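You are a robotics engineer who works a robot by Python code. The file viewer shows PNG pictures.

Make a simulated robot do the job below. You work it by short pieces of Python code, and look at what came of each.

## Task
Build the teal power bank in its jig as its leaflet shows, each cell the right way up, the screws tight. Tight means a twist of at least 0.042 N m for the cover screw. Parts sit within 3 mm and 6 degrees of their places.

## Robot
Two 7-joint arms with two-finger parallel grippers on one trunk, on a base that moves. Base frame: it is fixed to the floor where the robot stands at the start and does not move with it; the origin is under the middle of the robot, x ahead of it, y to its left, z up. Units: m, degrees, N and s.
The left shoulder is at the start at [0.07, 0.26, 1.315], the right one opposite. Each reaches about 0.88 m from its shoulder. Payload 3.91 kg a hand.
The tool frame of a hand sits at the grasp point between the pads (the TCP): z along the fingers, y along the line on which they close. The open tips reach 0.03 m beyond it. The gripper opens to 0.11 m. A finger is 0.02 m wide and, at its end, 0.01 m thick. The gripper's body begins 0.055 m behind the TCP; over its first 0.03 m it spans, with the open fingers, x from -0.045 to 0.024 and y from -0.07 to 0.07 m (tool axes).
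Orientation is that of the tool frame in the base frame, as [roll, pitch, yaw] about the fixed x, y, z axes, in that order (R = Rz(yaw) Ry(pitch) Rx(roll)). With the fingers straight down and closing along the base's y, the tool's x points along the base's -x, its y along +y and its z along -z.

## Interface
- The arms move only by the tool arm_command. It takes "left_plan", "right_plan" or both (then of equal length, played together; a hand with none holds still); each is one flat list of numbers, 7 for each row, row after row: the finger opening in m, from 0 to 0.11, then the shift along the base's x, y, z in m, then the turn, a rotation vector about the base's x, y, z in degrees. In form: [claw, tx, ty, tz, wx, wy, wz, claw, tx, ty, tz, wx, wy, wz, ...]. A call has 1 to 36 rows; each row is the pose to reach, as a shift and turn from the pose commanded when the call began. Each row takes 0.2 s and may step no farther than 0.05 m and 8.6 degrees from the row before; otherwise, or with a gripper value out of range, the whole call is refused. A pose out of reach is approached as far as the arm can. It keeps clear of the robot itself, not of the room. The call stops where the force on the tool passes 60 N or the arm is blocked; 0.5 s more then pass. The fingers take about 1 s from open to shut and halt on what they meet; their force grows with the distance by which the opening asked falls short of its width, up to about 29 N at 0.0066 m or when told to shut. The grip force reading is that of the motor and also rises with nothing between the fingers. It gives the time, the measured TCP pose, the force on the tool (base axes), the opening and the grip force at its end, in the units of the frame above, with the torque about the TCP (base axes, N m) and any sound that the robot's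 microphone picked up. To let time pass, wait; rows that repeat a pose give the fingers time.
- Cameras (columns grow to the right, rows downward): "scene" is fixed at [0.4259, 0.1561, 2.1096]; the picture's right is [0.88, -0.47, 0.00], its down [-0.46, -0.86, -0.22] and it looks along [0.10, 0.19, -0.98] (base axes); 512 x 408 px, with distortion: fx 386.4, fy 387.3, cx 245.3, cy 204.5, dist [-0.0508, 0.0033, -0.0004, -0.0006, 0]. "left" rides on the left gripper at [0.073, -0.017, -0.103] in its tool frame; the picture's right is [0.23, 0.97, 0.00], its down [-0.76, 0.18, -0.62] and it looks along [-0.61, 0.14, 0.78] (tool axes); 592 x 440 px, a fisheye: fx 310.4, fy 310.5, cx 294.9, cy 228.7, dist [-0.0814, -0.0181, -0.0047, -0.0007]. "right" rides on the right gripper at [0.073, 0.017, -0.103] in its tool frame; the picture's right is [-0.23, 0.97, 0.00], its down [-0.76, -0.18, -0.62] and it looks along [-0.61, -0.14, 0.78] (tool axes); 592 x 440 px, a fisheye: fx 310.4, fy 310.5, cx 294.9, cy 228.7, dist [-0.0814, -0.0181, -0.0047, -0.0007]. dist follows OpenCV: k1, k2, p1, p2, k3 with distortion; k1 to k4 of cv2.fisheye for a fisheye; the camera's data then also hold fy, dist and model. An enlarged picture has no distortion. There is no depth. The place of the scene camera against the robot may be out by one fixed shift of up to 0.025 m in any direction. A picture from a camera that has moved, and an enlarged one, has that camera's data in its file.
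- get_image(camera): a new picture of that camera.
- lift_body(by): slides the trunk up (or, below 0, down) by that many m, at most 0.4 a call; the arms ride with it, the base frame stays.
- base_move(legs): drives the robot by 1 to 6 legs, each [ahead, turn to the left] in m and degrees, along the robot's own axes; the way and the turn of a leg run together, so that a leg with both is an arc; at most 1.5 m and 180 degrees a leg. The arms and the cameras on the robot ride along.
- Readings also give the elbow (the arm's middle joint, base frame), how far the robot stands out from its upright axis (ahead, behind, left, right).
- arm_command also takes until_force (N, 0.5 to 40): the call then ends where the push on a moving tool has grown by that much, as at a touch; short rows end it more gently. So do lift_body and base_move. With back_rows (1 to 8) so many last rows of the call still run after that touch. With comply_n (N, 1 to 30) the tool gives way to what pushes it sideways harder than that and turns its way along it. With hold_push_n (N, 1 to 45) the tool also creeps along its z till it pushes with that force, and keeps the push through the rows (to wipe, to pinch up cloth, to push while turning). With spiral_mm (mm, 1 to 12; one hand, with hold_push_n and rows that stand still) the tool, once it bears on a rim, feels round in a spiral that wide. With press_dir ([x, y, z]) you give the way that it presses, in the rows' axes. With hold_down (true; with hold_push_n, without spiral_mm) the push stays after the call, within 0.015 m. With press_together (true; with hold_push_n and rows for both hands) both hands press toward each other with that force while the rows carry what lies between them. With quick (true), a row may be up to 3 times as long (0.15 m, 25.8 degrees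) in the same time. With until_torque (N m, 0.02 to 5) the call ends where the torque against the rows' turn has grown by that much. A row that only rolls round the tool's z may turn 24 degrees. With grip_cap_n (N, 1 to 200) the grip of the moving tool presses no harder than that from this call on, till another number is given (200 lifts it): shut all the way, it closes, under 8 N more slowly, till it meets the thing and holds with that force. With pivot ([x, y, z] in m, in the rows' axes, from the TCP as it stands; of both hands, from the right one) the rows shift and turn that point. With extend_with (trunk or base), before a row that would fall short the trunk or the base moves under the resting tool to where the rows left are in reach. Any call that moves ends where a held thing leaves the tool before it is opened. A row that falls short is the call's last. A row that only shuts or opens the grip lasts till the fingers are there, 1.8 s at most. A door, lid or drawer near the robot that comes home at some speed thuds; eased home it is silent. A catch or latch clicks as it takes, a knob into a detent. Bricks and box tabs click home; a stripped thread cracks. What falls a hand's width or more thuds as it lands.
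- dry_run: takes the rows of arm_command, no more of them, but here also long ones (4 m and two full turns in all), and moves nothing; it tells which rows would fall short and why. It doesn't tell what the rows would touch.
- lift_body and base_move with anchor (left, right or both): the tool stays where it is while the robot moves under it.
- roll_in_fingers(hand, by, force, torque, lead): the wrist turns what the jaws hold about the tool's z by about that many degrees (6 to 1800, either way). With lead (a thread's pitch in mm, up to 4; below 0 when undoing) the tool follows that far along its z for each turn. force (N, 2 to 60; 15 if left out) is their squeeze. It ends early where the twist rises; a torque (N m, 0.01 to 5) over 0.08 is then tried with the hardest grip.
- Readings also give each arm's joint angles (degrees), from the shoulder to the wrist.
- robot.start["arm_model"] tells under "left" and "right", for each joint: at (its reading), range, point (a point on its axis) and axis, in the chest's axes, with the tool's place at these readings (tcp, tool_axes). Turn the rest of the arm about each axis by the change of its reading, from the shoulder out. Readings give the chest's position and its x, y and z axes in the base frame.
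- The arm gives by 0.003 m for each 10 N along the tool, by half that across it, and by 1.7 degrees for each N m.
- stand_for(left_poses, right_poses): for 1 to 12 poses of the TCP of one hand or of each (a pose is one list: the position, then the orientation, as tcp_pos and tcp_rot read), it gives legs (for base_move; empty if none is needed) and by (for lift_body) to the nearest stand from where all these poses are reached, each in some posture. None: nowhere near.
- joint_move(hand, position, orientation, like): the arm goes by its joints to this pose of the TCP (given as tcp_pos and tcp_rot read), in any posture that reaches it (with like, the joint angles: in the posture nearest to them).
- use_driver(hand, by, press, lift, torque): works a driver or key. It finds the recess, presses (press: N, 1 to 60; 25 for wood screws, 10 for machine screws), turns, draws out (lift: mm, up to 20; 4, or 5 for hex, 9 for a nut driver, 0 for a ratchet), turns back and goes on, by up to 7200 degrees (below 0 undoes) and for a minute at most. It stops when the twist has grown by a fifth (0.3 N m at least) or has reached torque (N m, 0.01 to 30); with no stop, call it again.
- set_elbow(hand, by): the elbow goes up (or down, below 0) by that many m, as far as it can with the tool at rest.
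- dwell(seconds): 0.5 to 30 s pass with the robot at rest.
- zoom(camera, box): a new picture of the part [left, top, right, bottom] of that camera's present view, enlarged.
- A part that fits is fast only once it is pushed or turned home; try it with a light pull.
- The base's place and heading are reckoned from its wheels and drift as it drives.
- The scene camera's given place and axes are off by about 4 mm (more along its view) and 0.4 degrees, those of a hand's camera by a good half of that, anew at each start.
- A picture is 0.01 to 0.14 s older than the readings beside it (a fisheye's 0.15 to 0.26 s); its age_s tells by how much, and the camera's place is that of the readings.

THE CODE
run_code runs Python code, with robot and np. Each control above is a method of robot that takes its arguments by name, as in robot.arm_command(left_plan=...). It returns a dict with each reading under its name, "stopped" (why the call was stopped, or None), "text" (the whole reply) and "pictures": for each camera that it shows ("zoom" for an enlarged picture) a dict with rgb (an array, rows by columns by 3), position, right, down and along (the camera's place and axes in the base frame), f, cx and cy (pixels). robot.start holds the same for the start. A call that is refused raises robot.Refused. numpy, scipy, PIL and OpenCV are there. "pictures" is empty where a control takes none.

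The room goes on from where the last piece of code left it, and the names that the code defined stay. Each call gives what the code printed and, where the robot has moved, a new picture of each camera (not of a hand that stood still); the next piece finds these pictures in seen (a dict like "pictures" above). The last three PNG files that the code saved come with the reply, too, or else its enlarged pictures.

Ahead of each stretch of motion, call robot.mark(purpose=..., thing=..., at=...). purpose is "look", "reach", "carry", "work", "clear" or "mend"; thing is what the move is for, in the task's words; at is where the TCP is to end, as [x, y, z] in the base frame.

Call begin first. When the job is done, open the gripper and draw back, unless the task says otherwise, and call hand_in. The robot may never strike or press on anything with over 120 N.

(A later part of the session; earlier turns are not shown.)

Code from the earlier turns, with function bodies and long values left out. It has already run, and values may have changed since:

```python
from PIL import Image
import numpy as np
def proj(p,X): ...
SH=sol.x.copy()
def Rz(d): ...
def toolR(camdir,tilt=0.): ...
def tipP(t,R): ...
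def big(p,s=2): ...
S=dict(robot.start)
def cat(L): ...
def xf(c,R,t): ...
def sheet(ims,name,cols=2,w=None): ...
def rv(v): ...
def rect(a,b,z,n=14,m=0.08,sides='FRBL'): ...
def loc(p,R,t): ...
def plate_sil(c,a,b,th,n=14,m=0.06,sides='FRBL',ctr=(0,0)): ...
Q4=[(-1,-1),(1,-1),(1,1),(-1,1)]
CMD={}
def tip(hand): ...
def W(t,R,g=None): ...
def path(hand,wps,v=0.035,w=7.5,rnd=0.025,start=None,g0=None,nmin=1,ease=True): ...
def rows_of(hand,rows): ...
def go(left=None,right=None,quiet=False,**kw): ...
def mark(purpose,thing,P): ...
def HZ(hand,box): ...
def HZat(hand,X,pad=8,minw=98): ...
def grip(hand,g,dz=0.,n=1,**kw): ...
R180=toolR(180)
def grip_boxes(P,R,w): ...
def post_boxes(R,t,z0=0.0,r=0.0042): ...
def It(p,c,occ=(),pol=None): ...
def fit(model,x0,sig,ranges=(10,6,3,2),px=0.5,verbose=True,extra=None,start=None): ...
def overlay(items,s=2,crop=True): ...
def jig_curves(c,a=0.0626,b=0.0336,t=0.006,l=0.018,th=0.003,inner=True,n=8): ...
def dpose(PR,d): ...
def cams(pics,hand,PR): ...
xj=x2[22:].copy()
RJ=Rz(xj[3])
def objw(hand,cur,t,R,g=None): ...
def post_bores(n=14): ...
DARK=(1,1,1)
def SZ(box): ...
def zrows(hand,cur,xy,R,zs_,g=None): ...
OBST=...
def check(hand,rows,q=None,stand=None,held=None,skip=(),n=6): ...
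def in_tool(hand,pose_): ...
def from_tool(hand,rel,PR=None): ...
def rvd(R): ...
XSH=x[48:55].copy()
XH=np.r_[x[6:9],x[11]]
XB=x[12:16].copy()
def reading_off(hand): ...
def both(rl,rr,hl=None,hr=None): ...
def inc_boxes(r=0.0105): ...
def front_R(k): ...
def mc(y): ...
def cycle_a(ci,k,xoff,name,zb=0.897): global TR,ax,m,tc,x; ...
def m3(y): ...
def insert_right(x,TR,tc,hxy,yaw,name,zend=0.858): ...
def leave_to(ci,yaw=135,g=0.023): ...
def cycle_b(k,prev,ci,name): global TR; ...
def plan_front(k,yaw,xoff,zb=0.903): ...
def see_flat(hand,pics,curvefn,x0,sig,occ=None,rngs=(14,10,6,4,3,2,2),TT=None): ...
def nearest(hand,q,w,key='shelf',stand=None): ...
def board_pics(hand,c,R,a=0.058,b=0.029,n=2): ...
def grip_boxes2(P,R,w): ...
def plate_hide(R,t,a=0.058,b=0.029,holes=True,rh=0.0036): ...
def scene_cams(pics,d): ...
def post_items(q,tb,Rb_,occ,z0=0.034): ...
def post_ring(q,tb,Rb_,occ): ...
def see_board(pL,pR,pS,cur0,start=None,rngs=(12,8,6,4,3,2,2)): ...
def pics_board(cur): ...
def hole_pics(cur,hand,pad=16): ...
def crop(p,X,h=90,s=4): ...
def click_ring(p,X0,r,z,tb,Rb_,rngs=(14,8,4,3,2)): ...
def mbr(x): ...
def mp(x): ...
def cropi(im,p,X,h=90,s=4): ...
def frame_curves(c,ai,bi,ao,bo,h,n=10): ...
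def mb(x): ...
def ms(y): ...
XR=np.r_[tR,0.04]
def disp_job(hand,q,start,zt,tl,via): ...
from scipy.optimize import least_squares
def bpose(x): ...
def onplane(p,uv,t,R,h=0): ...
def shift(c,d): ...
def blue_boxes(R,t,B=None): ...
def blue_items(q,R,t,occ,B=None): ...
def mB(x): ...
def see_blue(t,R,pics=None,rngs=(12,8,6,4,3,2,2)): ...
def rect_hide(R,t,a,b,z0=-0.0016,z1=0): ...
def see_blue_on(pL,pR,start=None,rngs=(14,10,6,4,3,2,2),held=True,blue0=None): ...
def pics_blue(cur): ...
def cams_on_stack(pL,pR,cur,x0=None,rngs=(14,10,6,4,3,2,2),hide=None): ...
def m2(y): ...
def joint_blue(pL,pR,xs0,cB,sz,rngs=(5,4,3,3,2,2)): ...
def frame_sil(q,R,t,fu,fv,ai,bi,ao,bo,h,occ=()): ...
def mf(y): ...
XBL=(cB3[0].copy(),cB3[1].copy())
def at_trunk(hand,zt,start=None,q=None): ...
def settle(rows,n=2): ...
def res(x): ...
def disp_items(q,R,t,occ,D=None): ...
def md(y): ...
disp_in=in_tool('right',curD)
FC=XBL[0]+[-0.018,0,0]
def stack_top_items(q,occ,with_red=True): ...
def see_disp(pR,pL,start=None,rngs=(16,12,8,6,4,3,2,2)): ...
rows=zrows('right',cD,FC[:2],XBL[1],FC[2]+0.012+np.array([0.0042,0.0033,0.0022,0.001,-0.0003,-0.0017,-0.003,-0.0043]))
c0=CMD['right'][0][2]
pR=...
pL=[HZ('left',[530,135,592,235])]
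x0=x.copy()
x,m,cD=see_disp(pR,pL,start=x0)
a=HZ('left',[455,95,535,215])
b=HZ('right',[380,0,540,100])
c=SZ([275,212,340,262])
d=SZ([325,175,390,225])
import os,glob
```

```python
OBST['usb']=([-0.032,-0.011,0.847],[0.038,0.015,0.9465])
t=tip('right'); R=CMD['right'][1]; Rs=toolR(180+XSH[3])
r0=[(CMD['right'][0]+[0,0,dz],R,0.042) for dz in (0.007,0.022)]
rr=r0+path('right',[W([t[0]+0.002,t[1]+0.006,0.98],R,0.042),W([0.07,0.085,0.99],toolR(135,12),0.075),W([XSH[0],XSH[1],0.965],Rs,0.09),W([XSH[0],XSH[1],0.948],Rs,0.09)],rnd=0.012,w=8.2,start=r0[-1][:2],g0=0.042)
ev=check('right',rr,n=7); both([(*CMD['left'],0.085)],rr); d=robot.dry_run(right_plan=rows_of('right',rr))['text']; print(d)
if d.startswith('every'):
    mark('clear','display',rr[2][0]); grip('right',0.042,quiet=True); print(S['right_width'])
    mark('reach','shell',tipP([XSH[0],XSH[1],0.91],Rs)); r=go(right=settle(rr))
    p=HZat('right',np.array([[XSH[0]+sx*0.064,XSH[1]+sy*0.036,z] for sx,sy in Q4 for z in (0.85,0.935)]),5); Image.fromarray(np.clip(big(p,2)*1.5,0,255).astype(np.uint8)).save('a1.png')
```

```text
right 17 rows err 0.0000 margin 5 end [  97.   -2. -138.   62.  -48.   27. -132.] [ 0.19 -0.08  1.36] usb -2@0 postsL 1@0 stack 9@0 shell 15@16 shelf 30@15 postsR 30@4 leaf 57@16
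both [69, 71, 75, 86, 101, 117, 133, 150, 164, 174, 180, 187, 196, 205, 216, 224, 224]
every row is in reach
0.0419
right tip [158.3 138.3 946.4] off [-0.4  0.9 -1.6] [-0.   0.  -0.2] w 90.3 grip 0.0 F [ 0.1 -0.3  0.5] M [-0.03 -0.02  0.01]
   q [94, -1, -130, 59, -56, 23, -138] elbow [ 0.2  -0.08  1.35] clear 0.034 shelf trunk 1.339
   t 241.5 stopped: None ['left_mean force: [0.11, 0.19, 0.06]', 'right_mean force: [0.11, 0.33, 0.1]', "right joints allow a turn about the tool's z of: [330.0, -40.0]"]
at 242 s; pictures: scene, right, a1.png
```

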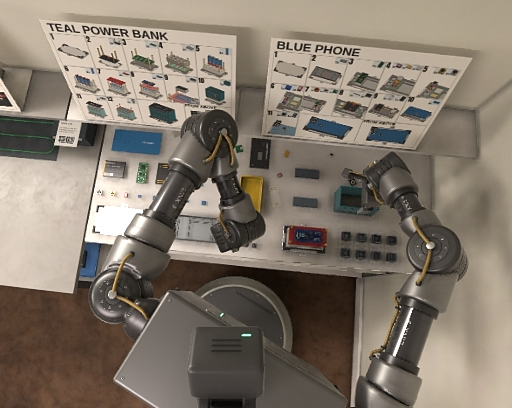

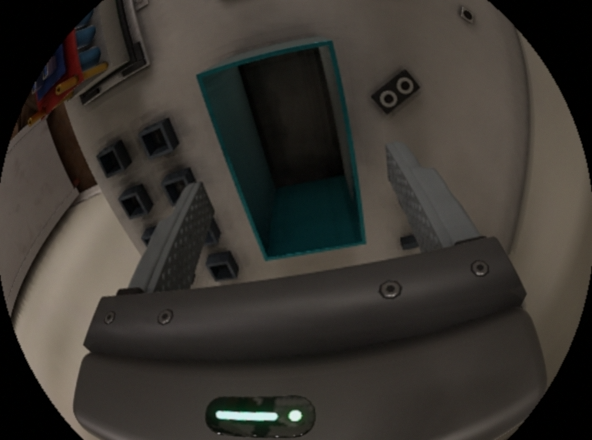

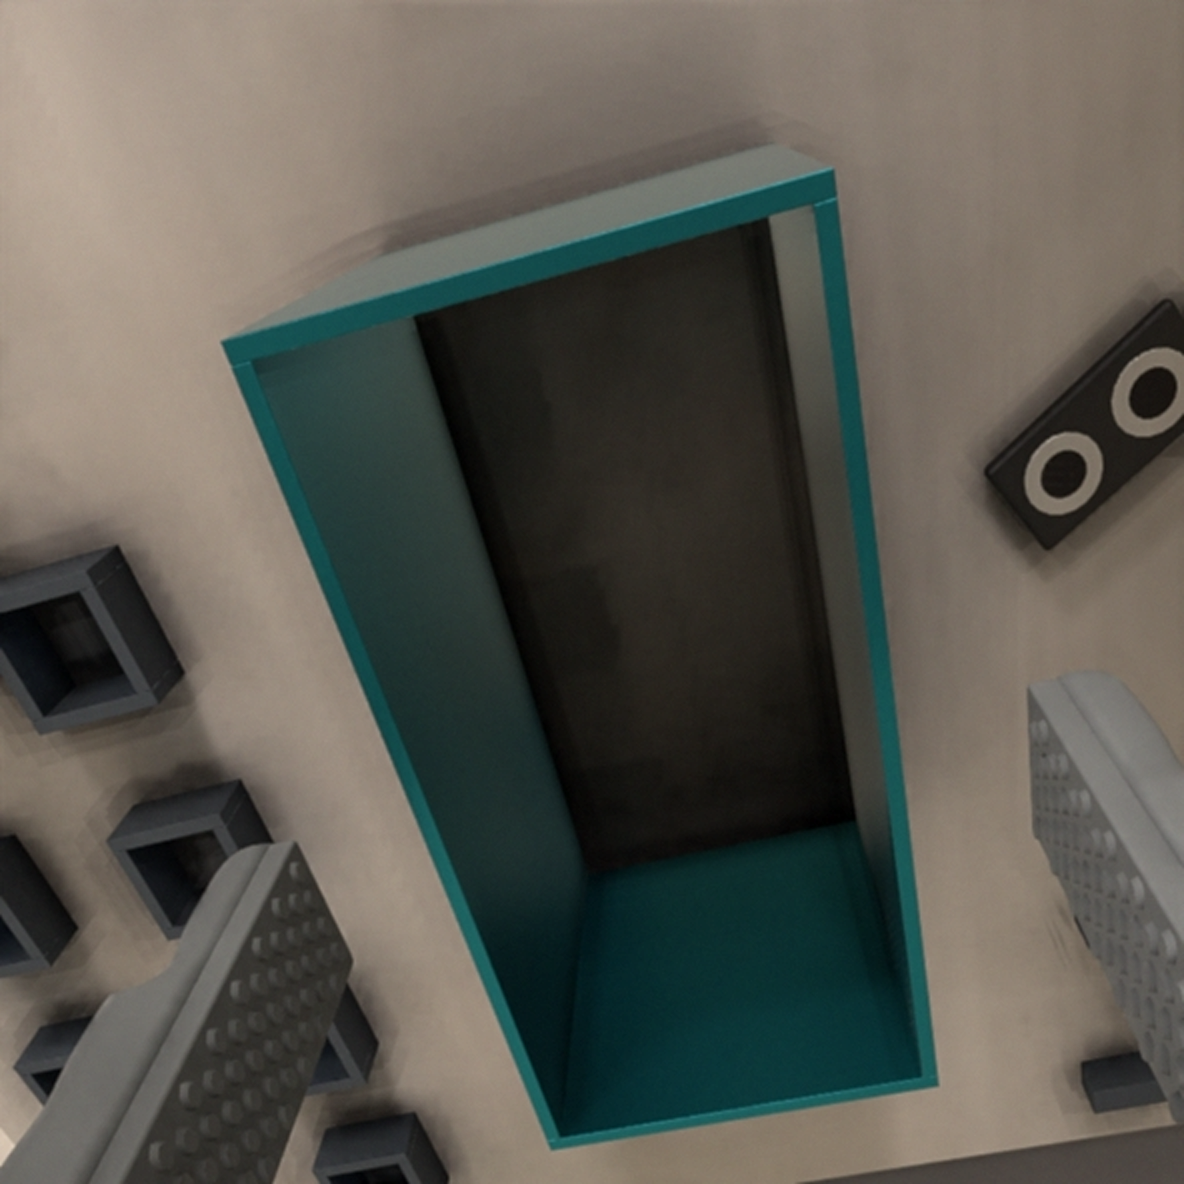

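```python
psh=p
def shell_items(q,R,t,occ,SHp=None):
    a,b,w,H=SHp if SHp is not None else SH; c=loc(q,R,t); near={'F':c[1]<-b,'B':c[1]>b,'L':c[0]<-a,'R':c[0]>a}; farin={'F':c[1]>-b+w,'B':c[1]<b-w,'L':c[0]>-a+w,'R':c[0]<a-w}
    walls=[(R,t,[-a,s*(b-w/2)-w/2+2e-4,-H+3e-4],[a,s*(b-w/2)+w/2-2e-4,-3e-4]) for s in (-1,1)]+[(R,t,[s*(a-w/2)-w/2+2e-4,-b,-H+3e-4],[s*(a-w/2)+w/2-2e-4,b,-3e-4]) for s in (-1,1)]
    L=[rect(a,b,0,18,0.05),rect(a-w,b-w,0,18,0.05)]; L2=[rect(a,b,-H,14,0.06,s) for s in 'FRBL' if near[s]]+[rect(a-w,b-w,-H,14,0.06,s) for s in 'FRBL' if farin[s]]
    return [It(q,xf(cat(L),R,t),occ),It(q,xf(cat(L2),R,t),occ+walls)]
UV=np.array([(222,342),(551,1149),(938,1086),(835,169)])/2-0.25
def res(x):
    R=Rz(x[3]); X=x[:3]+np.array([[sx*0.062,sy*x[4],0] for sx,sy in Q4])@R.T
    return (proj(psh,X)-UV).ravel()
s=least_squares(res,[*XSH[:4],0.033],x_scale=[1e-3]*3+[1,1e-3]); print(s.x.round(4),s.fun.round(1))
gb=grip_boxes(*CMD['right'],S['right_width'])
def msh(x): return shell_items(psh,rv([x[4],x[5],0])@Rz(x[3]),x[:3],gb,[0.062,*x[6:9]])
xs3,sd=fit(msh,np.r_[s.x[:4],0,0,s.x[4],0.002,0.086],[0.001]*3+[0.3]*3+[0.0004,0.0003,0.003],ranges=(8,5,4,3,2,2)); print(xs3.round(4),sd.round(4)); sheet(overlay(msh(xs3)),'a1.png',1,900)
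```

```text
[ 0.1586  0.1363  0.9361 -1.4133  0.033 ] [ 0.1 -0.2 -0.2  0.3  0.3 -0.3 -0.2  0.2]
fit: 200 edges, median 0.13 px, inliers 100% | 144:0.14 56:0.11
[ 0.1586  0.1362  0.9361 -1.3824  0.0455  0.0212  0.033   0.0024  0.0861] [0.     0.     0.0001 0.0378 0.0474 0.0431 0.     0.     0.0002]
at 242 s; pictures: a1.png
```

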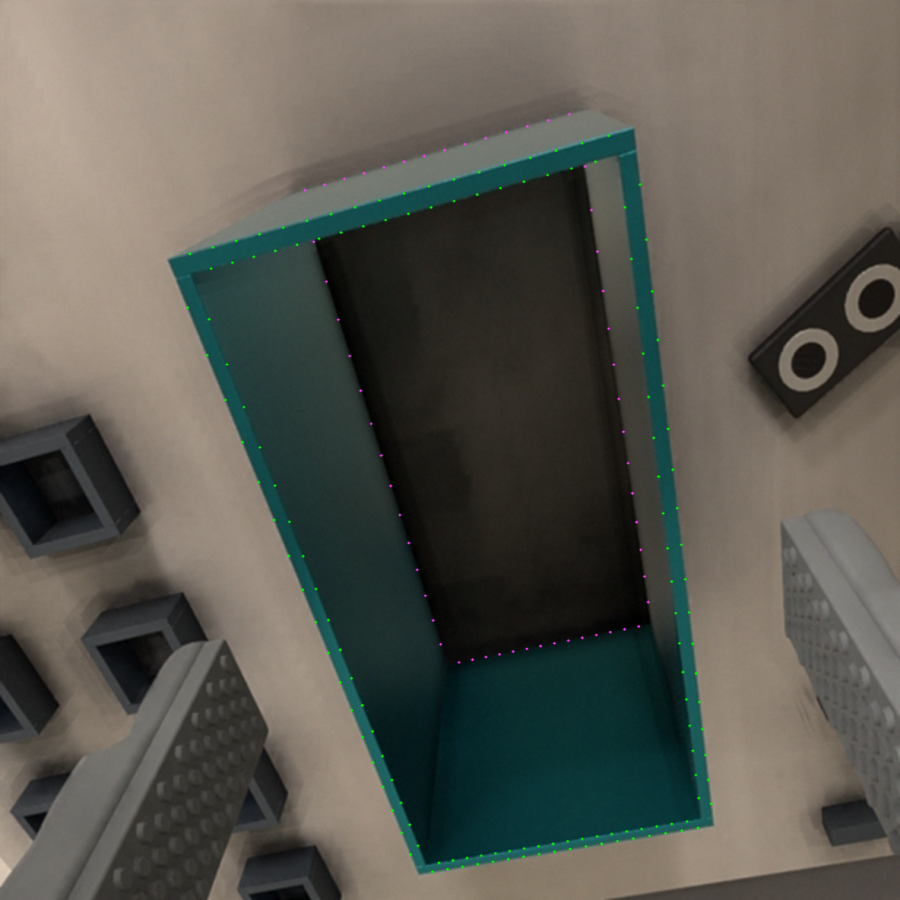

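```python
SH=[0.062,0.033,0.0024,0.0861]; Rsh=Rz(xs3[3]); Rg=Rsh@R180; tg=xs3[:3]+[0,0,-0.028]
mark('reach','shell',tipP(tg,Rg)); r=go(right=path('right',[W(tg,Rg,0.078)],v=0.014),quiet=True)
r=grip('right',0.0)
p=HZat('right',np.array([[xs3[0]+sx*0.064,xs3[1]+sy*0.036,z] for sx,sy in Q4 for z in (0.85,0.935)]),5); gb=grip_boxes2(*CMD['right'],S['right_width']+0.002)
def msh(y): return shell_items(p,rv(y[3:6])@Rsh,xs3[:3]+y[:3],gb)
y,sd=fit(msh,np.zeros(6),[0.001]*3+[0.5]*3,ranges=(10,6,4,3,2,2)); print(y*1000); curS=(xs3[:3]+y[:3],rv(y[3:6])@Rsh); shell_in=in_tool('right',curS); sheet(overlay(msh(y)),'a1.png',1,700)
hp=np.array([shell_in[0]+shell_in[1]@[a,b,-0.0861] for a in np.linspace(-0.062,0.062,7) for b in (-0.033,0,0.033)])
SCt=np.array([0.0042,0.0018])
wp=[objw('right',curS,curS[0]+[0,-0.002,0.03],curS[1]),objw('right',curS,[0.135,0.10,1.052],Rz(-1)),objw('right',curS,[SCt[0]+0.002,SCt[1]+0.002,1.052],Rz(0))]
rr=path('right',wp,v=0.035,rnd=0.012)+zrows('right',curS,SCt,Rz(0),[1.045,1.041,1.041,1.041])
ev=check('right',rr,held=hp,skip=('shell',),n=7); both([(*CMD['left'],0.085)],rr,None,hp); print(robot.dry_run(right_plan=rows_of('right',rr))['text'])
print([((a[0]+a[1]@shell_in[0])*1000).round(0).astype(int).tolist() for a in rr])
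```

```text
right tip [159.1 136.6 907.3] off [ 0.5  0.4 -0.8] [-0.  -0.1  0.1] w 65.9 grip 28.4 F [-0.1 -0.7  2. ] M [ 0.05 -0.03 -0.02]
   q [90, -2, -132, 55, -53, 22, -139] elbow [ 0.19 -0.08  1.32] clear 0.046 shelf trunk 1.339
   t 244.4 stopped: None ['left_mean force: [0.04, 0.02, 0.0]', 'right_mean force: [0.04, -0.08, 0.4]', "right joints allow a turn about the tool's z of: [340.0, -40.0]"]
fit: 143 edges, median 0.17 px, inliers 100% | 89:0.20 54:0.15
[  0.5748  -0.1511   0.236   30.4979 146.4306 -78.0462]
right 14 rows err 0.0000 margin 16 end [ 103.    0. -114.  106.  -64.    6. -101.] [ 0.2  -0.09  1.41] usb 6@11 postsR 7@11 postsL 8@11 stack 18@11 shelf 40@1 leaf 49@0 cells 58@1
both [223, 219, 213, 203, 178, 146, 113, 81, 53, 44, 44, 44, 44, 44]
every row is in reach
[[159, 135, 948], [156, 130, 977], [148, 118, 1007], [139, 106, 1038], [121, 89, 1052], [94, 69, 1052], [67, 49, 1052], [40, 29, 1052], [15, 11, 1052], [6, 4, 1052], [4, 2, 1045], [4, 2, 1041], [4, 2, 1041], [4, 2, 1041]]
at 244 s; pictures: scene, right, a1.png
```

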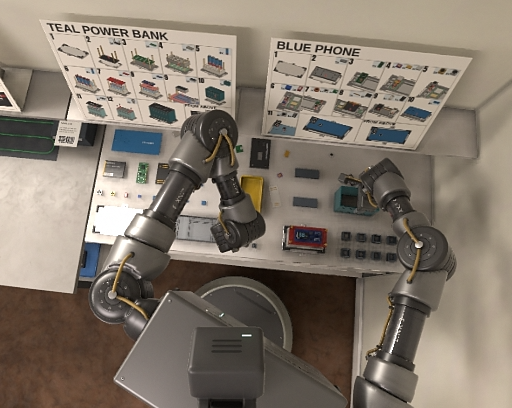

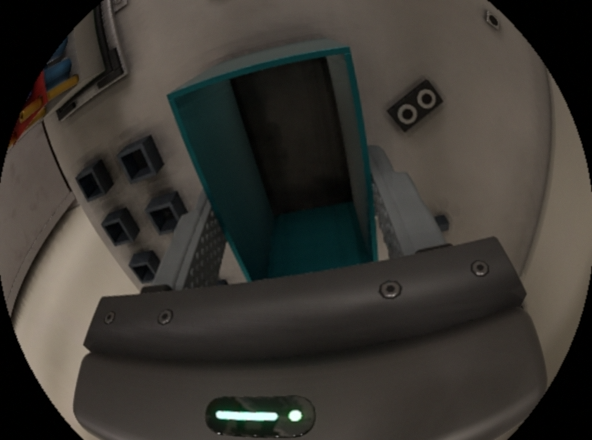

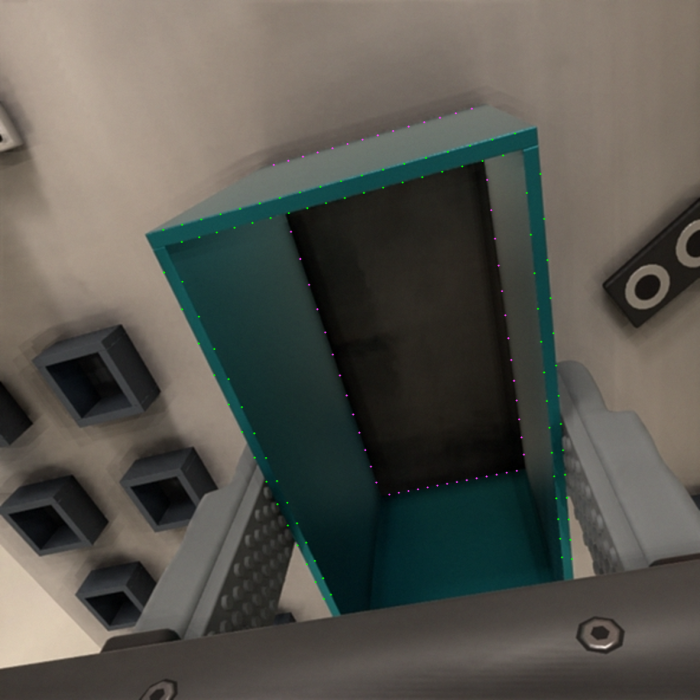

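```python
mark('carry','shell',rr[-1][0]); r=go(right=rr)
cur=from_tool('right',shell_in)
pR=[HZat('right',np.array([cur[0]+[sx*0.062,sy*0.033,z] for sx,sy in Q4 for z in (-0.086,-0.11)]),10),HZat('right',np.array([cur[0]+[sx*0.062,sy*0.033,z] for sx,sy in Q4 for z in (0,-0.086)]),5)]
pL=[HZ('left',[460,100,592,240])]
sheet([np.clip(big(p,2)*1.6,0,255).astype(np.uint8) for p in pR+pL],'a1.png',3,590)
```

```text
right tip [   4.3    2.7 1013.5] off [0.5 0.7 0.7] [ 0.2 -0.3 -0.1] w 65.9 grip 28.8 F [-0.3  0.3 -0.6] M [0.   0.04 0.  ]
   q [103, 0, -114, 106, -64, 5, -101] elbow [ 0.2  -0.09  1.41] clear 0.165 shelf trunk 1.339
   t 247.3 stopped: None ['left_mean force: [0.03, -0.26, -0.22]', 'right_mean force: [-0.1, 0.22, -1.95]', "right joints allow a turn about the tool's z of: [270.0, -80.0]"]
at 247 s; pictures: scene, right, a1.png
```

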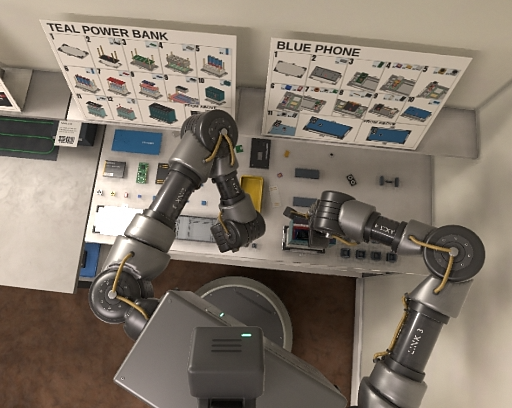

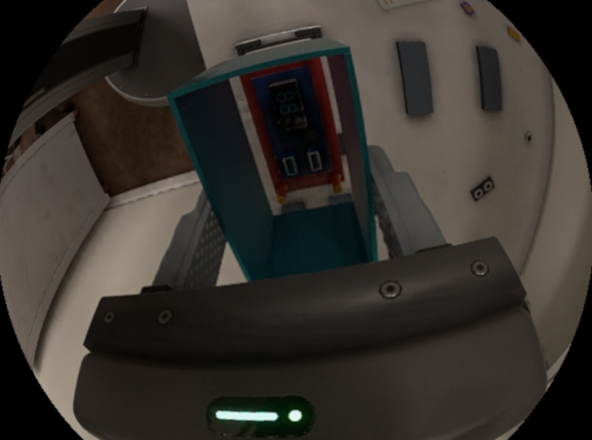

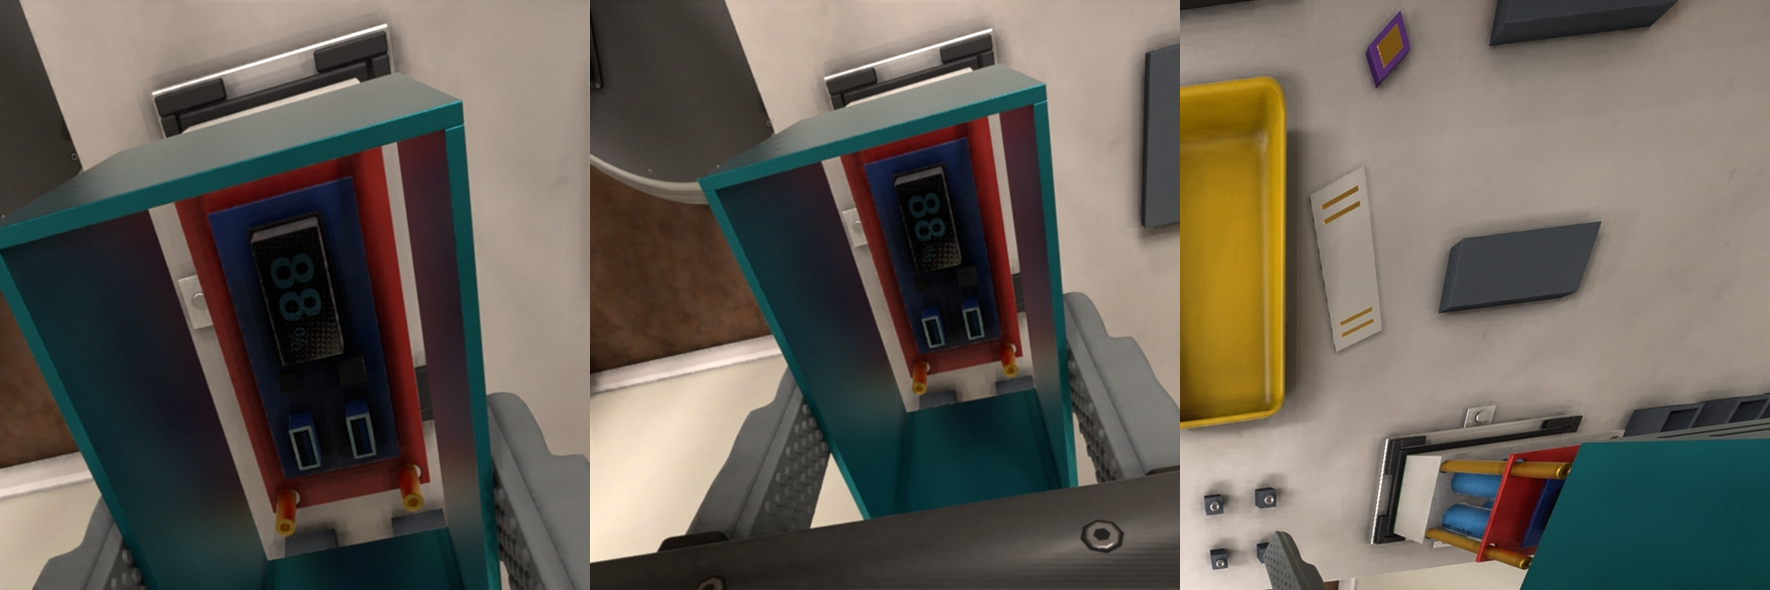

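```python
print(DARK, type(RJ))
def shell_walls(R,t,m_=0.0004):
    a,b,w,H=SH; return [(R,t,[-a-m_,s*(b-w/2)-w/2-m_,-H-m_],[a+m_,s*(b-w/2)+w/2+m_,m_]) for s in (-1,1)]+[(R,t,[s*(a-w/2)-w/2-m_,-b-m_,-H-m_],[s*(a-w/2)+w/2+m_,b+m_,m_]) for s in (-1,1)]
def jig_items(q,occ):
    R=Rz(xj[3]); return [It(q,xf(jig_curves(loc(q,R,xj[:3]),*xj[4:9]),R,xj[:3]),occ,DARK)]
def see_shell(pR,pL,start=None,rngs=(14,10,8,6,4,3,2,2)):
    dl=reading_off('left')*[0.7,0.7,1,0.8,0.8,0.8]; dr=reading_off('right')*[0.7,0.7,1,0.8,0.8,0.8]; tb=XB[:3]; Rb_=Rz(XB[3])
    def poses(x):
        TR=dpose(CMD['right'],x[:6]); t,R=from_tool('right',shell_in,TR); return TR,dpose(CMD['left'],x[6:12]),t+x[12:15],rv(x[15:18])@R
    def m(x):
        TR,TL,t,R=poses(x); gb=grip_boxes2(*TR,S['right_width']+0.001)+grip_boxes(*TL,S['left_width']); sw=shell_walls(R,t); out=[]
        tr=XR[:3]+[x[18],x[19],0]; Rr=Rz(XR[3]+x[20]); pbx=post_boxes(Rb_,tb,0.03); rb=rect_hide(Rr,tr,0.0582,0.0292); hb=[(np.eye(3),XH[:3],[-0.0585,-0.0295,-0.03],[0.0585,0.0295,0])]
        for q in cams(pR,'right',TR)+cams(pL,'left',TL):
            out+=shell_items(q,R,t,gb)+post_items(q,tb,Rb_,gb+sw+rb+inc_boxes(),0.034)+[It(q,xf(plate_sil(loc(q,Rr,tr),0.05765,0.0288,0.0016,30),Rr,tr),gb+sw+pbx)]+jig_items(q,gb+sw+pbx+rb+hb)
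        return out
    x,sd=fit(m,np.r_[dr,dl,np.zeros(9)],[0.002]*3+[0.3]*3+[0.002]*3+[0.3]*3+[0.0003]*3+[0.15,0.5,0.15]+[0.0006,0.0006,0.3],ranges=rngs,start=start)
    TR,TL,t,R=poses(x); b=t+R@[0,0,-SH[3]]; print((x*1000).round(2)); print('shell bottom vs base',((b-tb)*1000).round(2),rvd(R@Rb_.T).round(2)); return x,m,(t,R)
x,m,cS=see_shell(pR,pL); sheet(overlay(m(x)),'a1.png',3,590)
```

```text
(1, 1, 1) <class 'numpy.ndarray'>
fit: 860 edges, median 0.19 px, inliers 91% | 70:0.27 53:0.12 52:0.54 77:0.08 51:0.24 87:0.18 54:0.14 44:0.55 77:0.12 59:0.23 21:0.20 78:0.35 38:0.13 99:0.27
[  -0.81    0.4    -0.9   278.39 -391.58  -58.63    0.47   -0.9    -2.5   233.56  188.77  380.16   -0.1     0.04    0.11  -25.65   69.58   19.15   -0.62
    0.3    58.54]
shell bottom vs base [-0.31  1.06 97.03] [ 0.25 -0.32 -0.06]
at 247 s; pictures: a1.png
```

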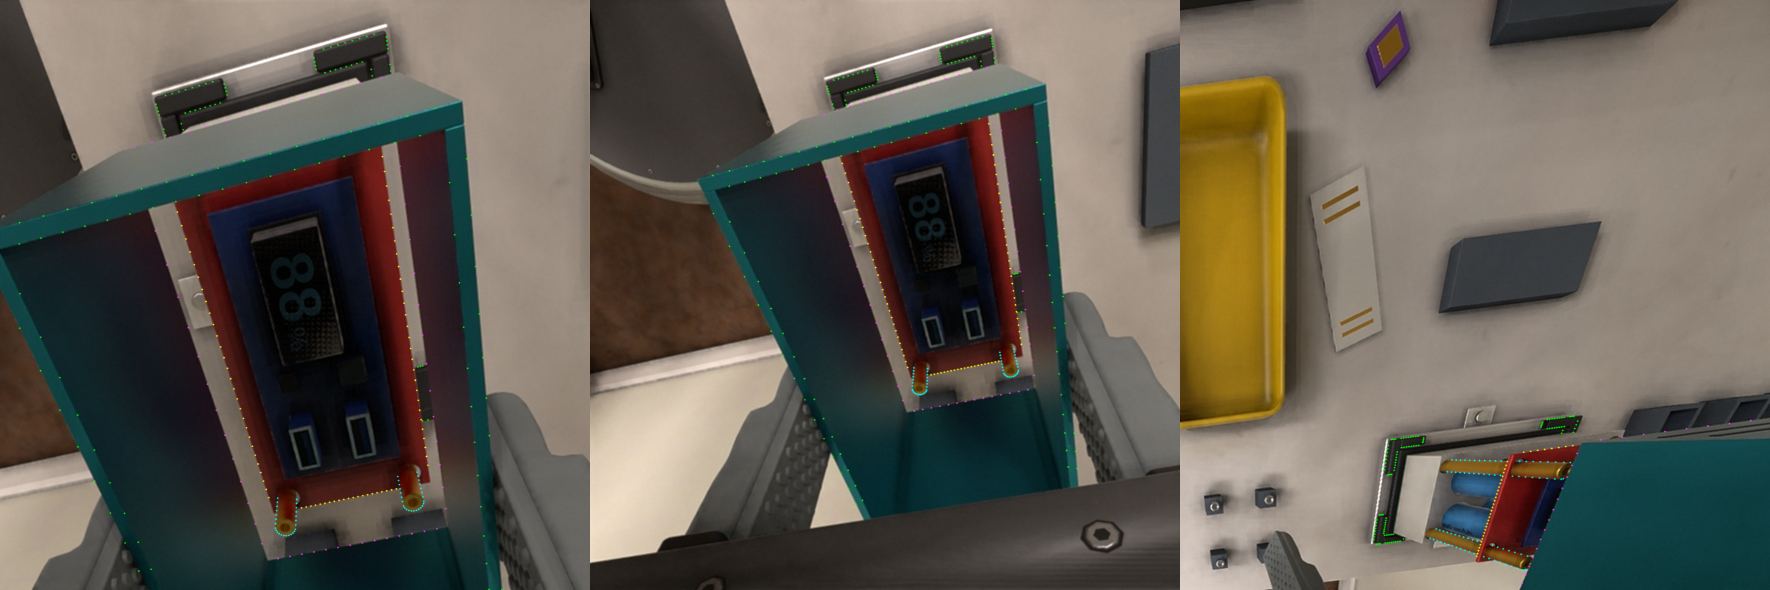

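```python
ztop=XB[2]+SH[3]; hs=[0.095]+list(np.arange(0.090,0.009,-0.005))+[0.007,0.005,0.003,0.001,-0.001,-0.003]
rows=zrows('right',cS,XB[:2]+[0.0001,0.0001],Rz(XB[3]),ztop+np.array(hs)); c0=CMD['right'][0][2]
mark('carry','shell, over the stack onto the base plate',rows[-3][0]); r=go(right=rows,until_force=5); print('bottom above base ~',97.03-(c0-CMD['right'][0][2])*1000)
cur=from_tool('right',shell_in)
pR=[HZat('right',np.array([cur[0]+[sx*0.062,sy*0.033,z] for sx,sy in Q4 for z in (0,-0.02)]),5),HZat('right',np.array([[XB[0]-0.07,XB[1]+sy*0.042,0.857] for sy in (-1,1)]+[cur[0]+[-0.05,sy*0.034,0] for sy in (-1,1)]),5)]
pL=[HZ('left',[460,100,592,240]),HZ('left',[455,100,520,210])]
sheet([np.clip(big(p,2)*1.6,0,255).astype(np.uint8) for p in pR+pL],'a1.png',2,590)
```

```text
right tip [  5.5   2.2 917.9] off [ 0.4  0.5 -0.4] [-0.1  0.   0.1] w 65.9 grip 29.8 F [-1.   0.6 -2.2] M [0.   0.   0.02]
   q [92, -2, -120, 99, -60, -3, -106] elbow [ 0.19 -0.08  1.33] clear 0.157 bench trunk 1.339
   t 252.4 stopped: stopped in row 23 (right hand): the force on the tool changed by as much as was asked; the commanded pose now lies on the row's line, as far along as the tool got ["right joints allow a turn about the tool's z of: [280.0, -70.0]", "stopped in row 23 (right hand): the force on the tool changed by as much as was asked; the commanded pose now lies on the row's line, as far along as the tool got"]
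bottom above base ~ 2.57475819868408
at 252 s; pictures: scene, right, a1.png
```

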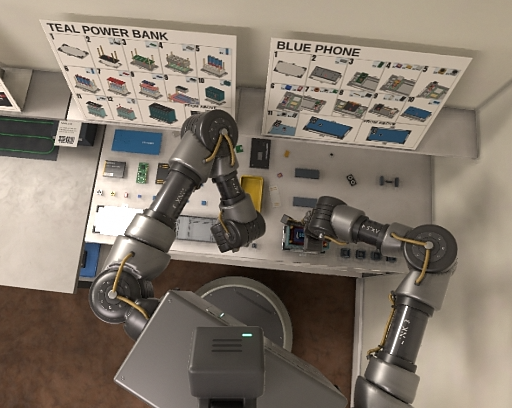

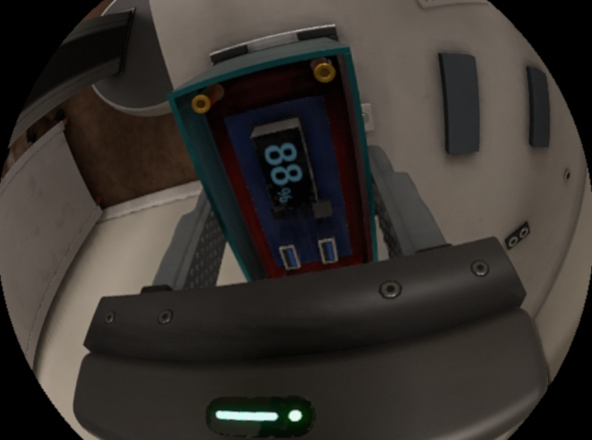

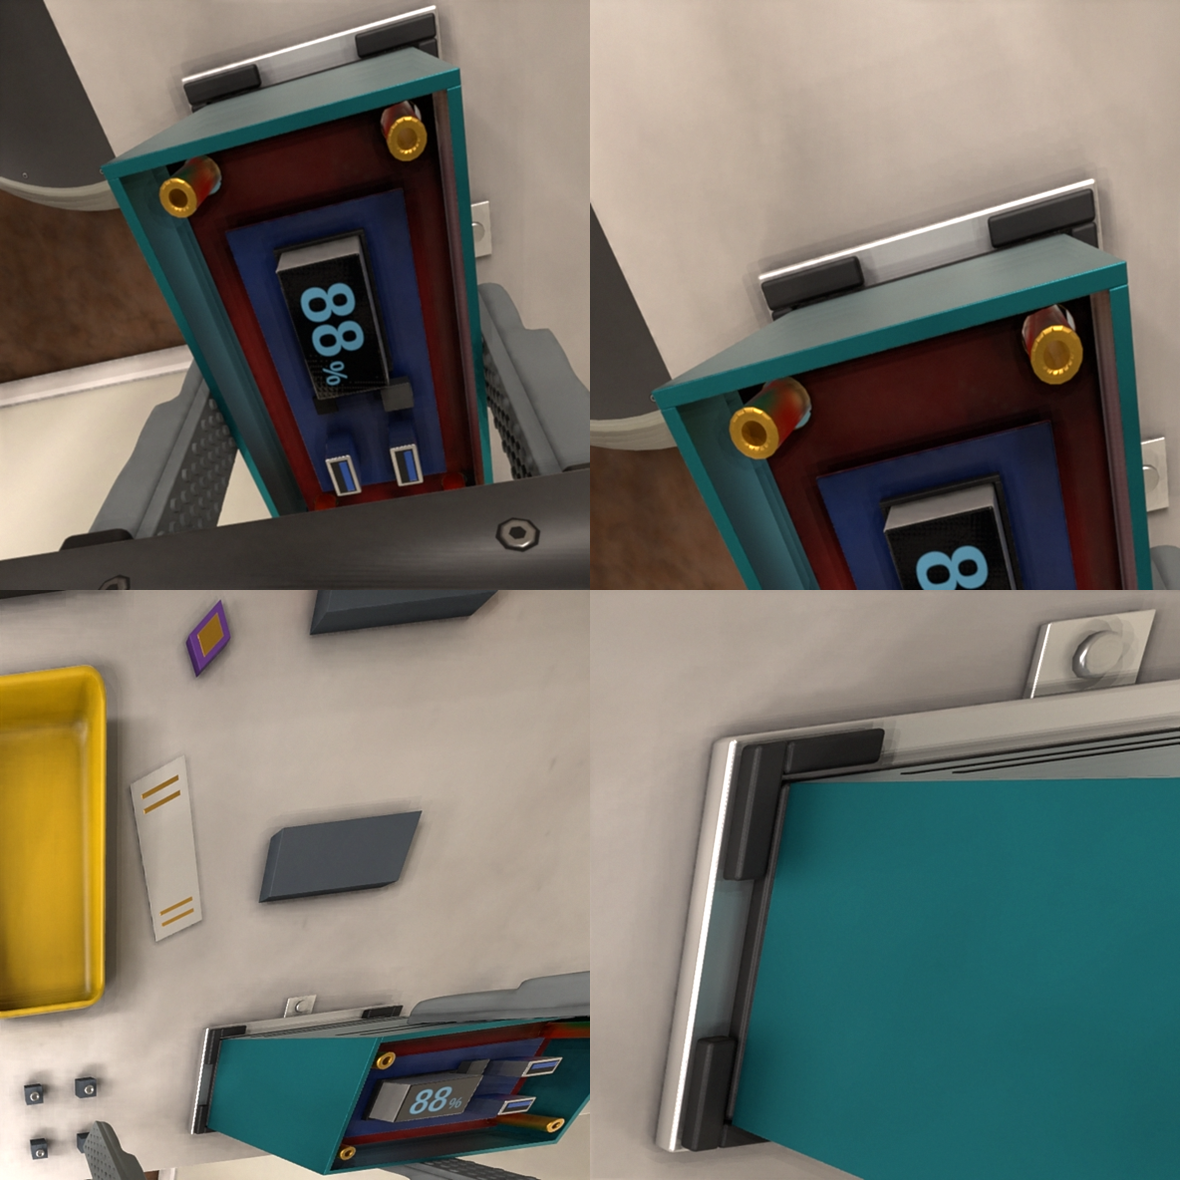

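```python
def see_shell2(pR,pL,start=None,rngs=(12,8,6,4,3,2,2),held=True,s0=None):
    dl=reading_off('left')*[0.7,0.7,1,0.8,0.8,0.8]; dr=reading_off('right')*[0.7,0.7,1,0.8,0.8,0.8]; tb=XB[:3]; Rb_=Rz(XB[3])
    def poses(x):
        TR=dpose(CMD['right'],x[:6]); t,R=from_tool('right',shell_in,TR) if held else s0; return TR,dpose(CMD['left'],x[6:12]),t+x[12:15],rv(x[15:18])@R
    def m(x):
        TR,TL,t,R=poses(x); gb=grip_boxes2(*TR,S['right_width']+0.001)+grip_boxes(*TL,S['left_width']); sw=shell_walls(R,t); out=[]; solid=[(R,t,[-0.0615,-0.0325,-0.085],[0.0615,0.0325,-0.02])]
        for q in cams(pR,'right',TR)+cams(pL,'left',TL):
            it=shell_items(q,R,t,gb); out+=[it[0],(it[1][0],it[1][1],None,list(it[1][3])+solid)]+post_items(q,tb,Rb_,gb+sw,0.074)+[It(q,xf(post_bores(),Rb_,tb),gb+sw)]+jig_items(q,gb+sw+solid)
        return out
    x,sd=fit(m,np.r_[dr,dl,np.zeros(6)],[0.002]*3+[0.3]*3+[0.002]*3+[0.3]*3+([0.0004]*3+[0.15,0.5,0.15] if held else [0.001]*3+[0.3,0.3,0.5]),ranges=rngs,start=start)
    TR,TL,t,R=poses(x); print((x*1000).round(2)); print('shell top vs post tops',((t-tb-[0,0,0.089])*1000).round(2),rvd(R@Rb_.T).round(2)); return x,m,(t,R)
x0=x[:18].copy(); x0[:6]=reading_off('right')*[0.7,0.7,1,0.8,0.8,0.8]+[-0.0005,0,0.0005,0,0,0]
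x,m,cS=see_shell2(pR,pL,start=x0); sheet(overlay(m(x)),'a1.png',2,590)
```

```text
fit: 913 edges, median 0.30 px, inliers 87% | 87:0.21 14:0.16 103:0.36 28:0.22 33:0.19 56:0.17 14:0.07 101:0.31 28:0.37 33:0.24 98:0.37 28:0.38 97:0.47 42:0.56 77:0.32 23:0.17 51:0.39
[  -0.72   -0.78   -1.9    93.65  467.29  110.66    1.37   -1.     -4.64  326.52 -101.06  294.29   -0.07    0.03    0.15   -4.32  148.    -13.22]
shell top vs post tops [ 0.78 -0.82 -1.3 ] [0.27 0.75 0.02]
at 252 s; pictures: a1.png
```

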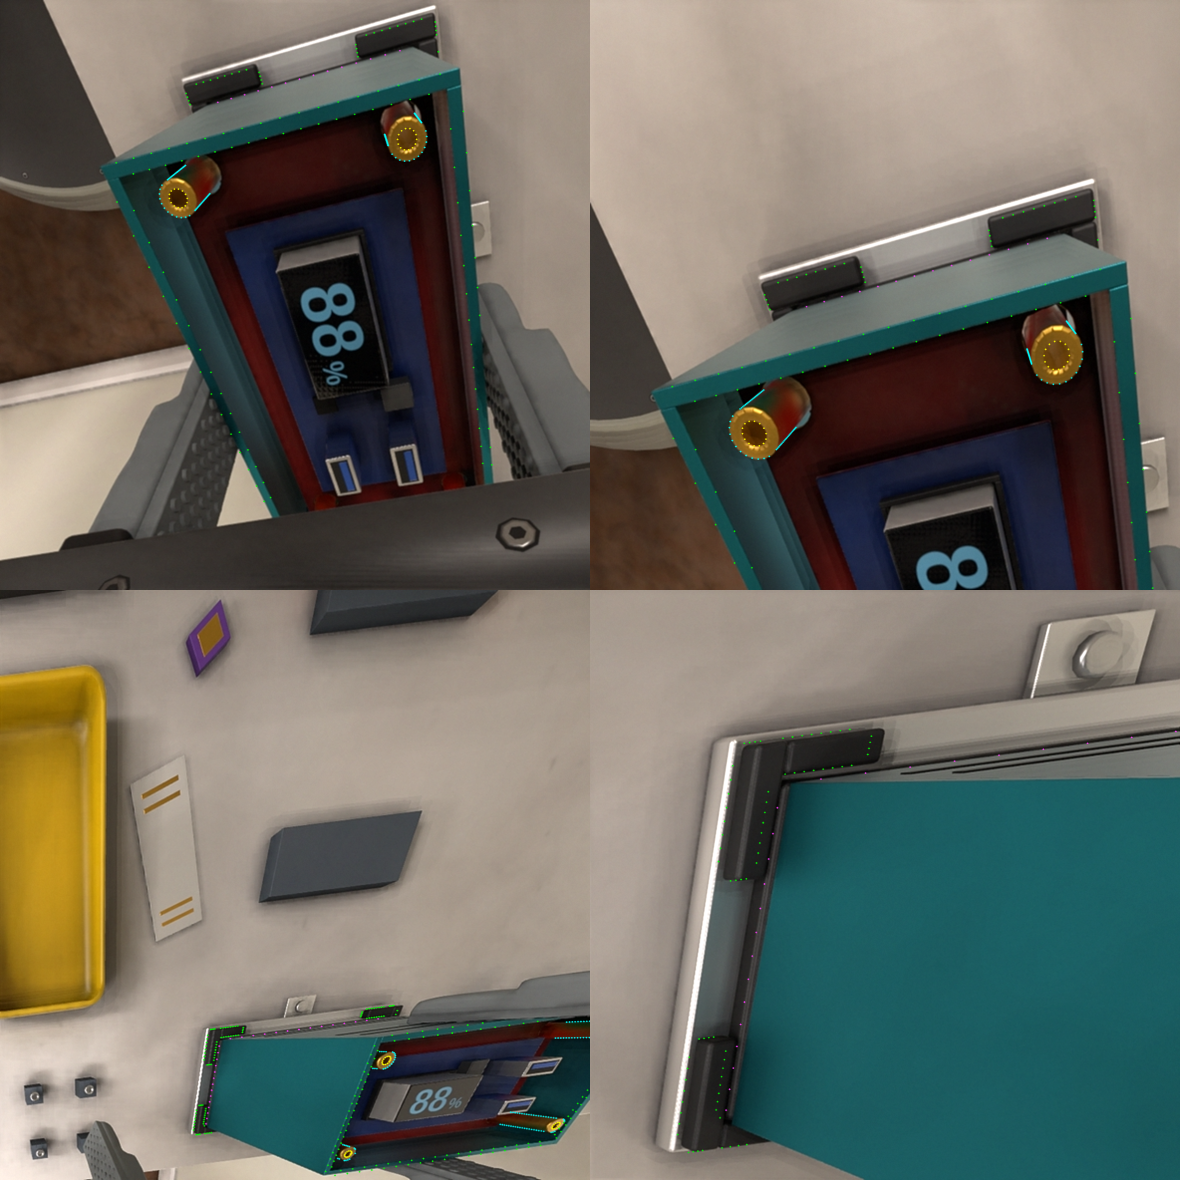

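```python
def see_rim(pR,pL,s0,pS=(),start=None,rngs=(12,8,6,4,3,2,2),dl=None,dr=None):
    dl=reading_off('left')*[0.7,0.7,1,0.8,0.8,0.8] if dl is None else dl; dr=reading_off('right')*[0.7,0.7,1,0.8,0.8,0.8] if dr is None else dr; tb=XB[:3]; Rb_=Rz(XB[3])
    def poses(x): return dpose(CMD['right'],x[:6]),dpose(CMD['left'],x[6:12]),s0[0]+x[12:15],rv(x[15:18])@s0[1]
    def m(x):
        TR,TL,t,R=poses(x); gb=grip_boxes2(*TR,S['right_width']+0.001)+grip_boxes(*TL,S['left_width']); sw=shell_walls(R,t); out=[]
        for q in cams(pR,'right',TR)+cams(pL,'left',TL)+scene_cams(pS,x[18:20]):
            out+=[shell_items(q,R,t,gb)[0]]+post_items(q,tb,Rb_,gb+sw,0.074)+[It(q,xf(post_bores(),Rb_,tb),gb+sw)]
        return out
    x,sd=fit(m,np.r_[dr,dl,np.zeros(8)],[0.0015]*3+[0.25]*3+[0.0015]*3+[0.25]*3+[0.001]*3+[0.3,0.3,0.5]+[0.0006]*2,ranges=rngs,start=start)
    TR,TL,t,R=poses(x); print((x*1000).round(2)); print('shell top vs post tops',((t-tb-[0,0,0.089])*1000).round(2),rvd(R@Rb_.T).round(2),'sd',(sd[12:18]*1000).round(2)); return x,m,(t,R)
pL2=[HZ('left',[525,165,592,232])]
x,m,cS=see_rim(pR,pL2,(XB[:3]+[0.0003,-0.0003,0.0888],Rz(0)),dl=np.array([0.0004,-0.0006,-0.0026,0,0,0.2]))
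ims=overlay(m(x)); sheet(ims[1:],'a1.png',2,890)
```

```text
fit: 628 edges, median 0.26 px, inliers 93% | 87:0.14 103:0.37 28:0.19 56:0.18 101:0.35 28:0.36 86:0.17 97:0.32 42:0.31
[  -0.75   -0.77   -1.24   76.59 -236.4   103.53   -0.77   -0.28   -2.55   47.31  147.53  193.29    0.48   -0.49   -0.57  199.21  154.68   35.31    0.
    0.  ]
shell top vs post tops [ 0.78 -0.79 -0.77] [0.2  0.15 0.01] sd [  0.02   0.04   0.08 171.37  71.82  50.26]
at 252 s; pictures: a1.png
```

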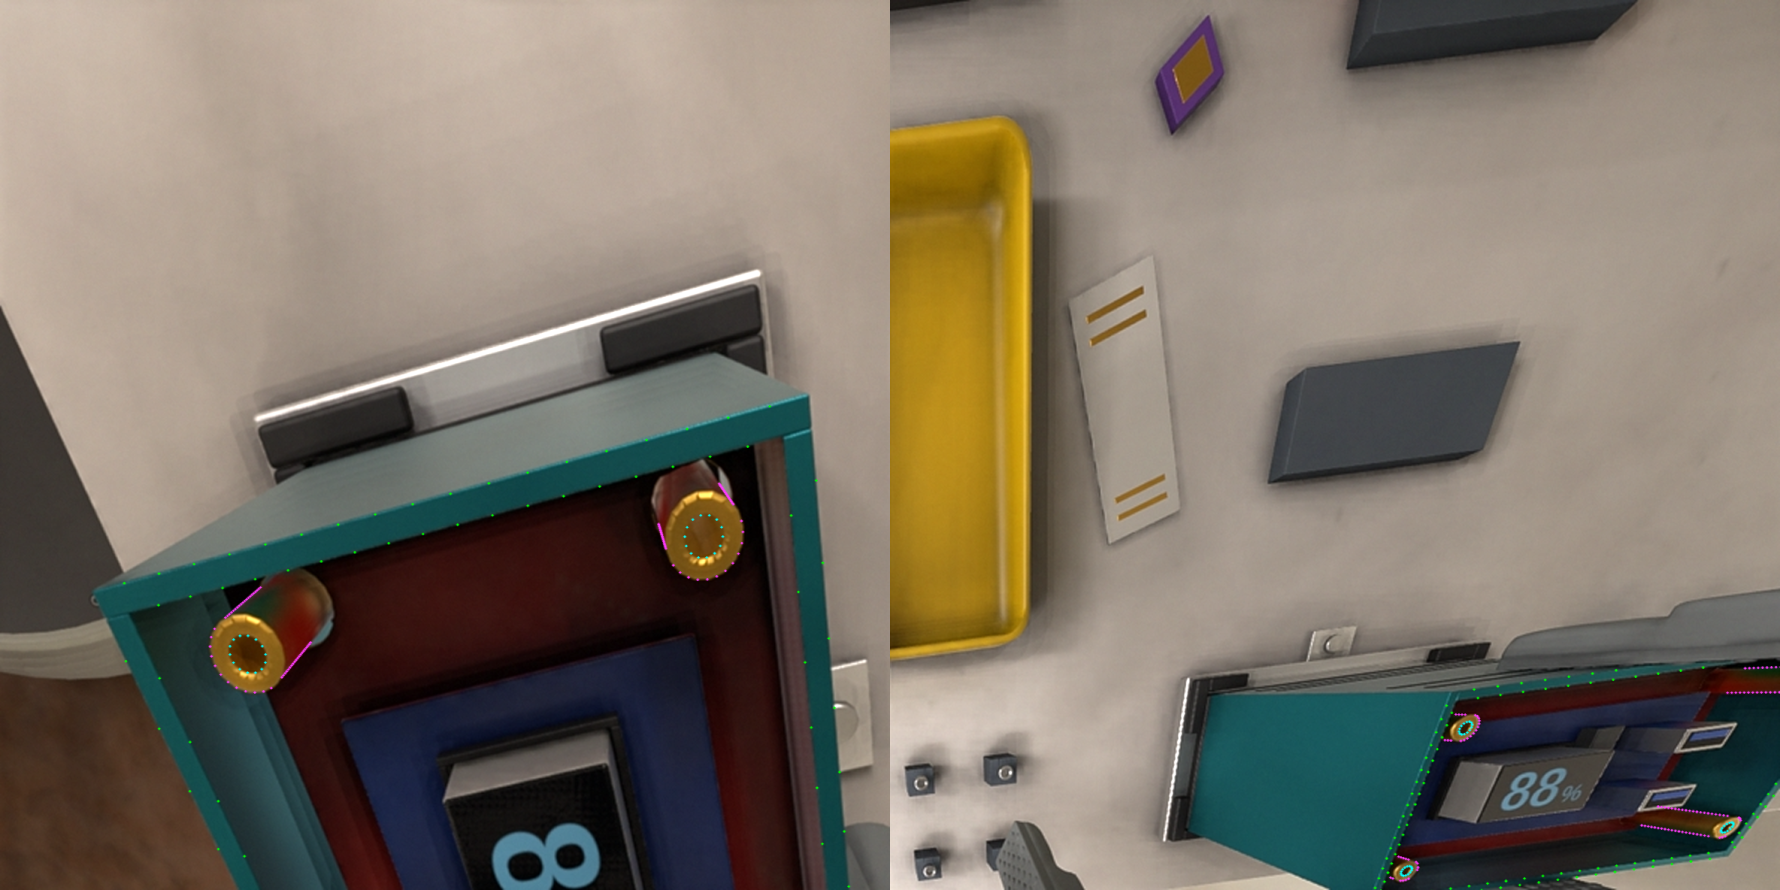

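```python
P,R=CMD['right']; dlt=np.array([-0.00078,0.00079,0])
rows=[(P+dlt+[0,0,0.0002],R,0.0),(P+dlt+[0,0,-0.0004],R,0.0),(P+dlt+[0,0,-0.0009],R,0.0),(P+dlt+[0,0,-0.0009],R,0.0),(P+dlt+[0,0,-0.0009],R,0.0)]
mark('carry','shell',rows[-1][0]); r=go(right=rows)
cur=from_tool('right',shell_in)
pR=[HZat('right',np.array([cur[0]+[sx*0.062,sy*0.033,z] for sx,sy in Q4 for z in (0,-0.02)]),5),HZat('right',np.array([[XB[0]-0.07,XB[1]+sy*0.042,0.857] for sy in (-1,1)]+[cur[0]+[-0.05,sy*0.034,0] for sy in (-1,1)]),5)]; pL2=[HZ('left',[525,165,592,232])]
x,m,cS=see_rim(pR,pL2,(XB[:3]+[0.0002,-0.0002,0.0883],Rz(0)),dl=x[6:12],dr=x[:6],rngs=(8,6,4,3,2,2))
```

```text
right tip [  4.4   3.1 918.1] off [0.1 0.6 0.7] [-0.1 -0.1  0.1] w 65.9 grip 28.8 F [ 0.6  0.2 -0.2] M [-0.04 -0.04  0.05]
   q [92, -2, -120, 98, -60, -3, -106] elbow [ 0.19 -0.08  1.33] clear 0.156 bench trunk 1.339
   t 253.5 stopped: None ['left_mean force: [0.35, 0.18, -0.24]', 'right_mean force: [0.28, 0.35, 0.11]', "right joints allow a turn about the tool's z of: [280.0, -70.0]"]
fit: 640 edges, median 0.25 px, inliers 91% | 87:0.16 104:0.36 28:0.19 56:0.15 99:0.35 28:0.41 88:0.17 108:0.33 42:0.35
[  -1.04   -0.63   -0.68  -46.11 -409.03   61.39   -0.97   -0.03   -2.21  119.55  153.    163.06   -0.49    0.31   -0.35  266.35    8.08    0.08    0.
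    0.  ]
shell top vs post tops [-0.29  0.11 -1.05] [ 0.27  0.01 -0.02] sd [  0.03   0.05   0.08 171.1   71.24  51.42]
at 254 s; pictures: scene, 519_zoom.png, 520_zoom.png, 521_zoom.png
```

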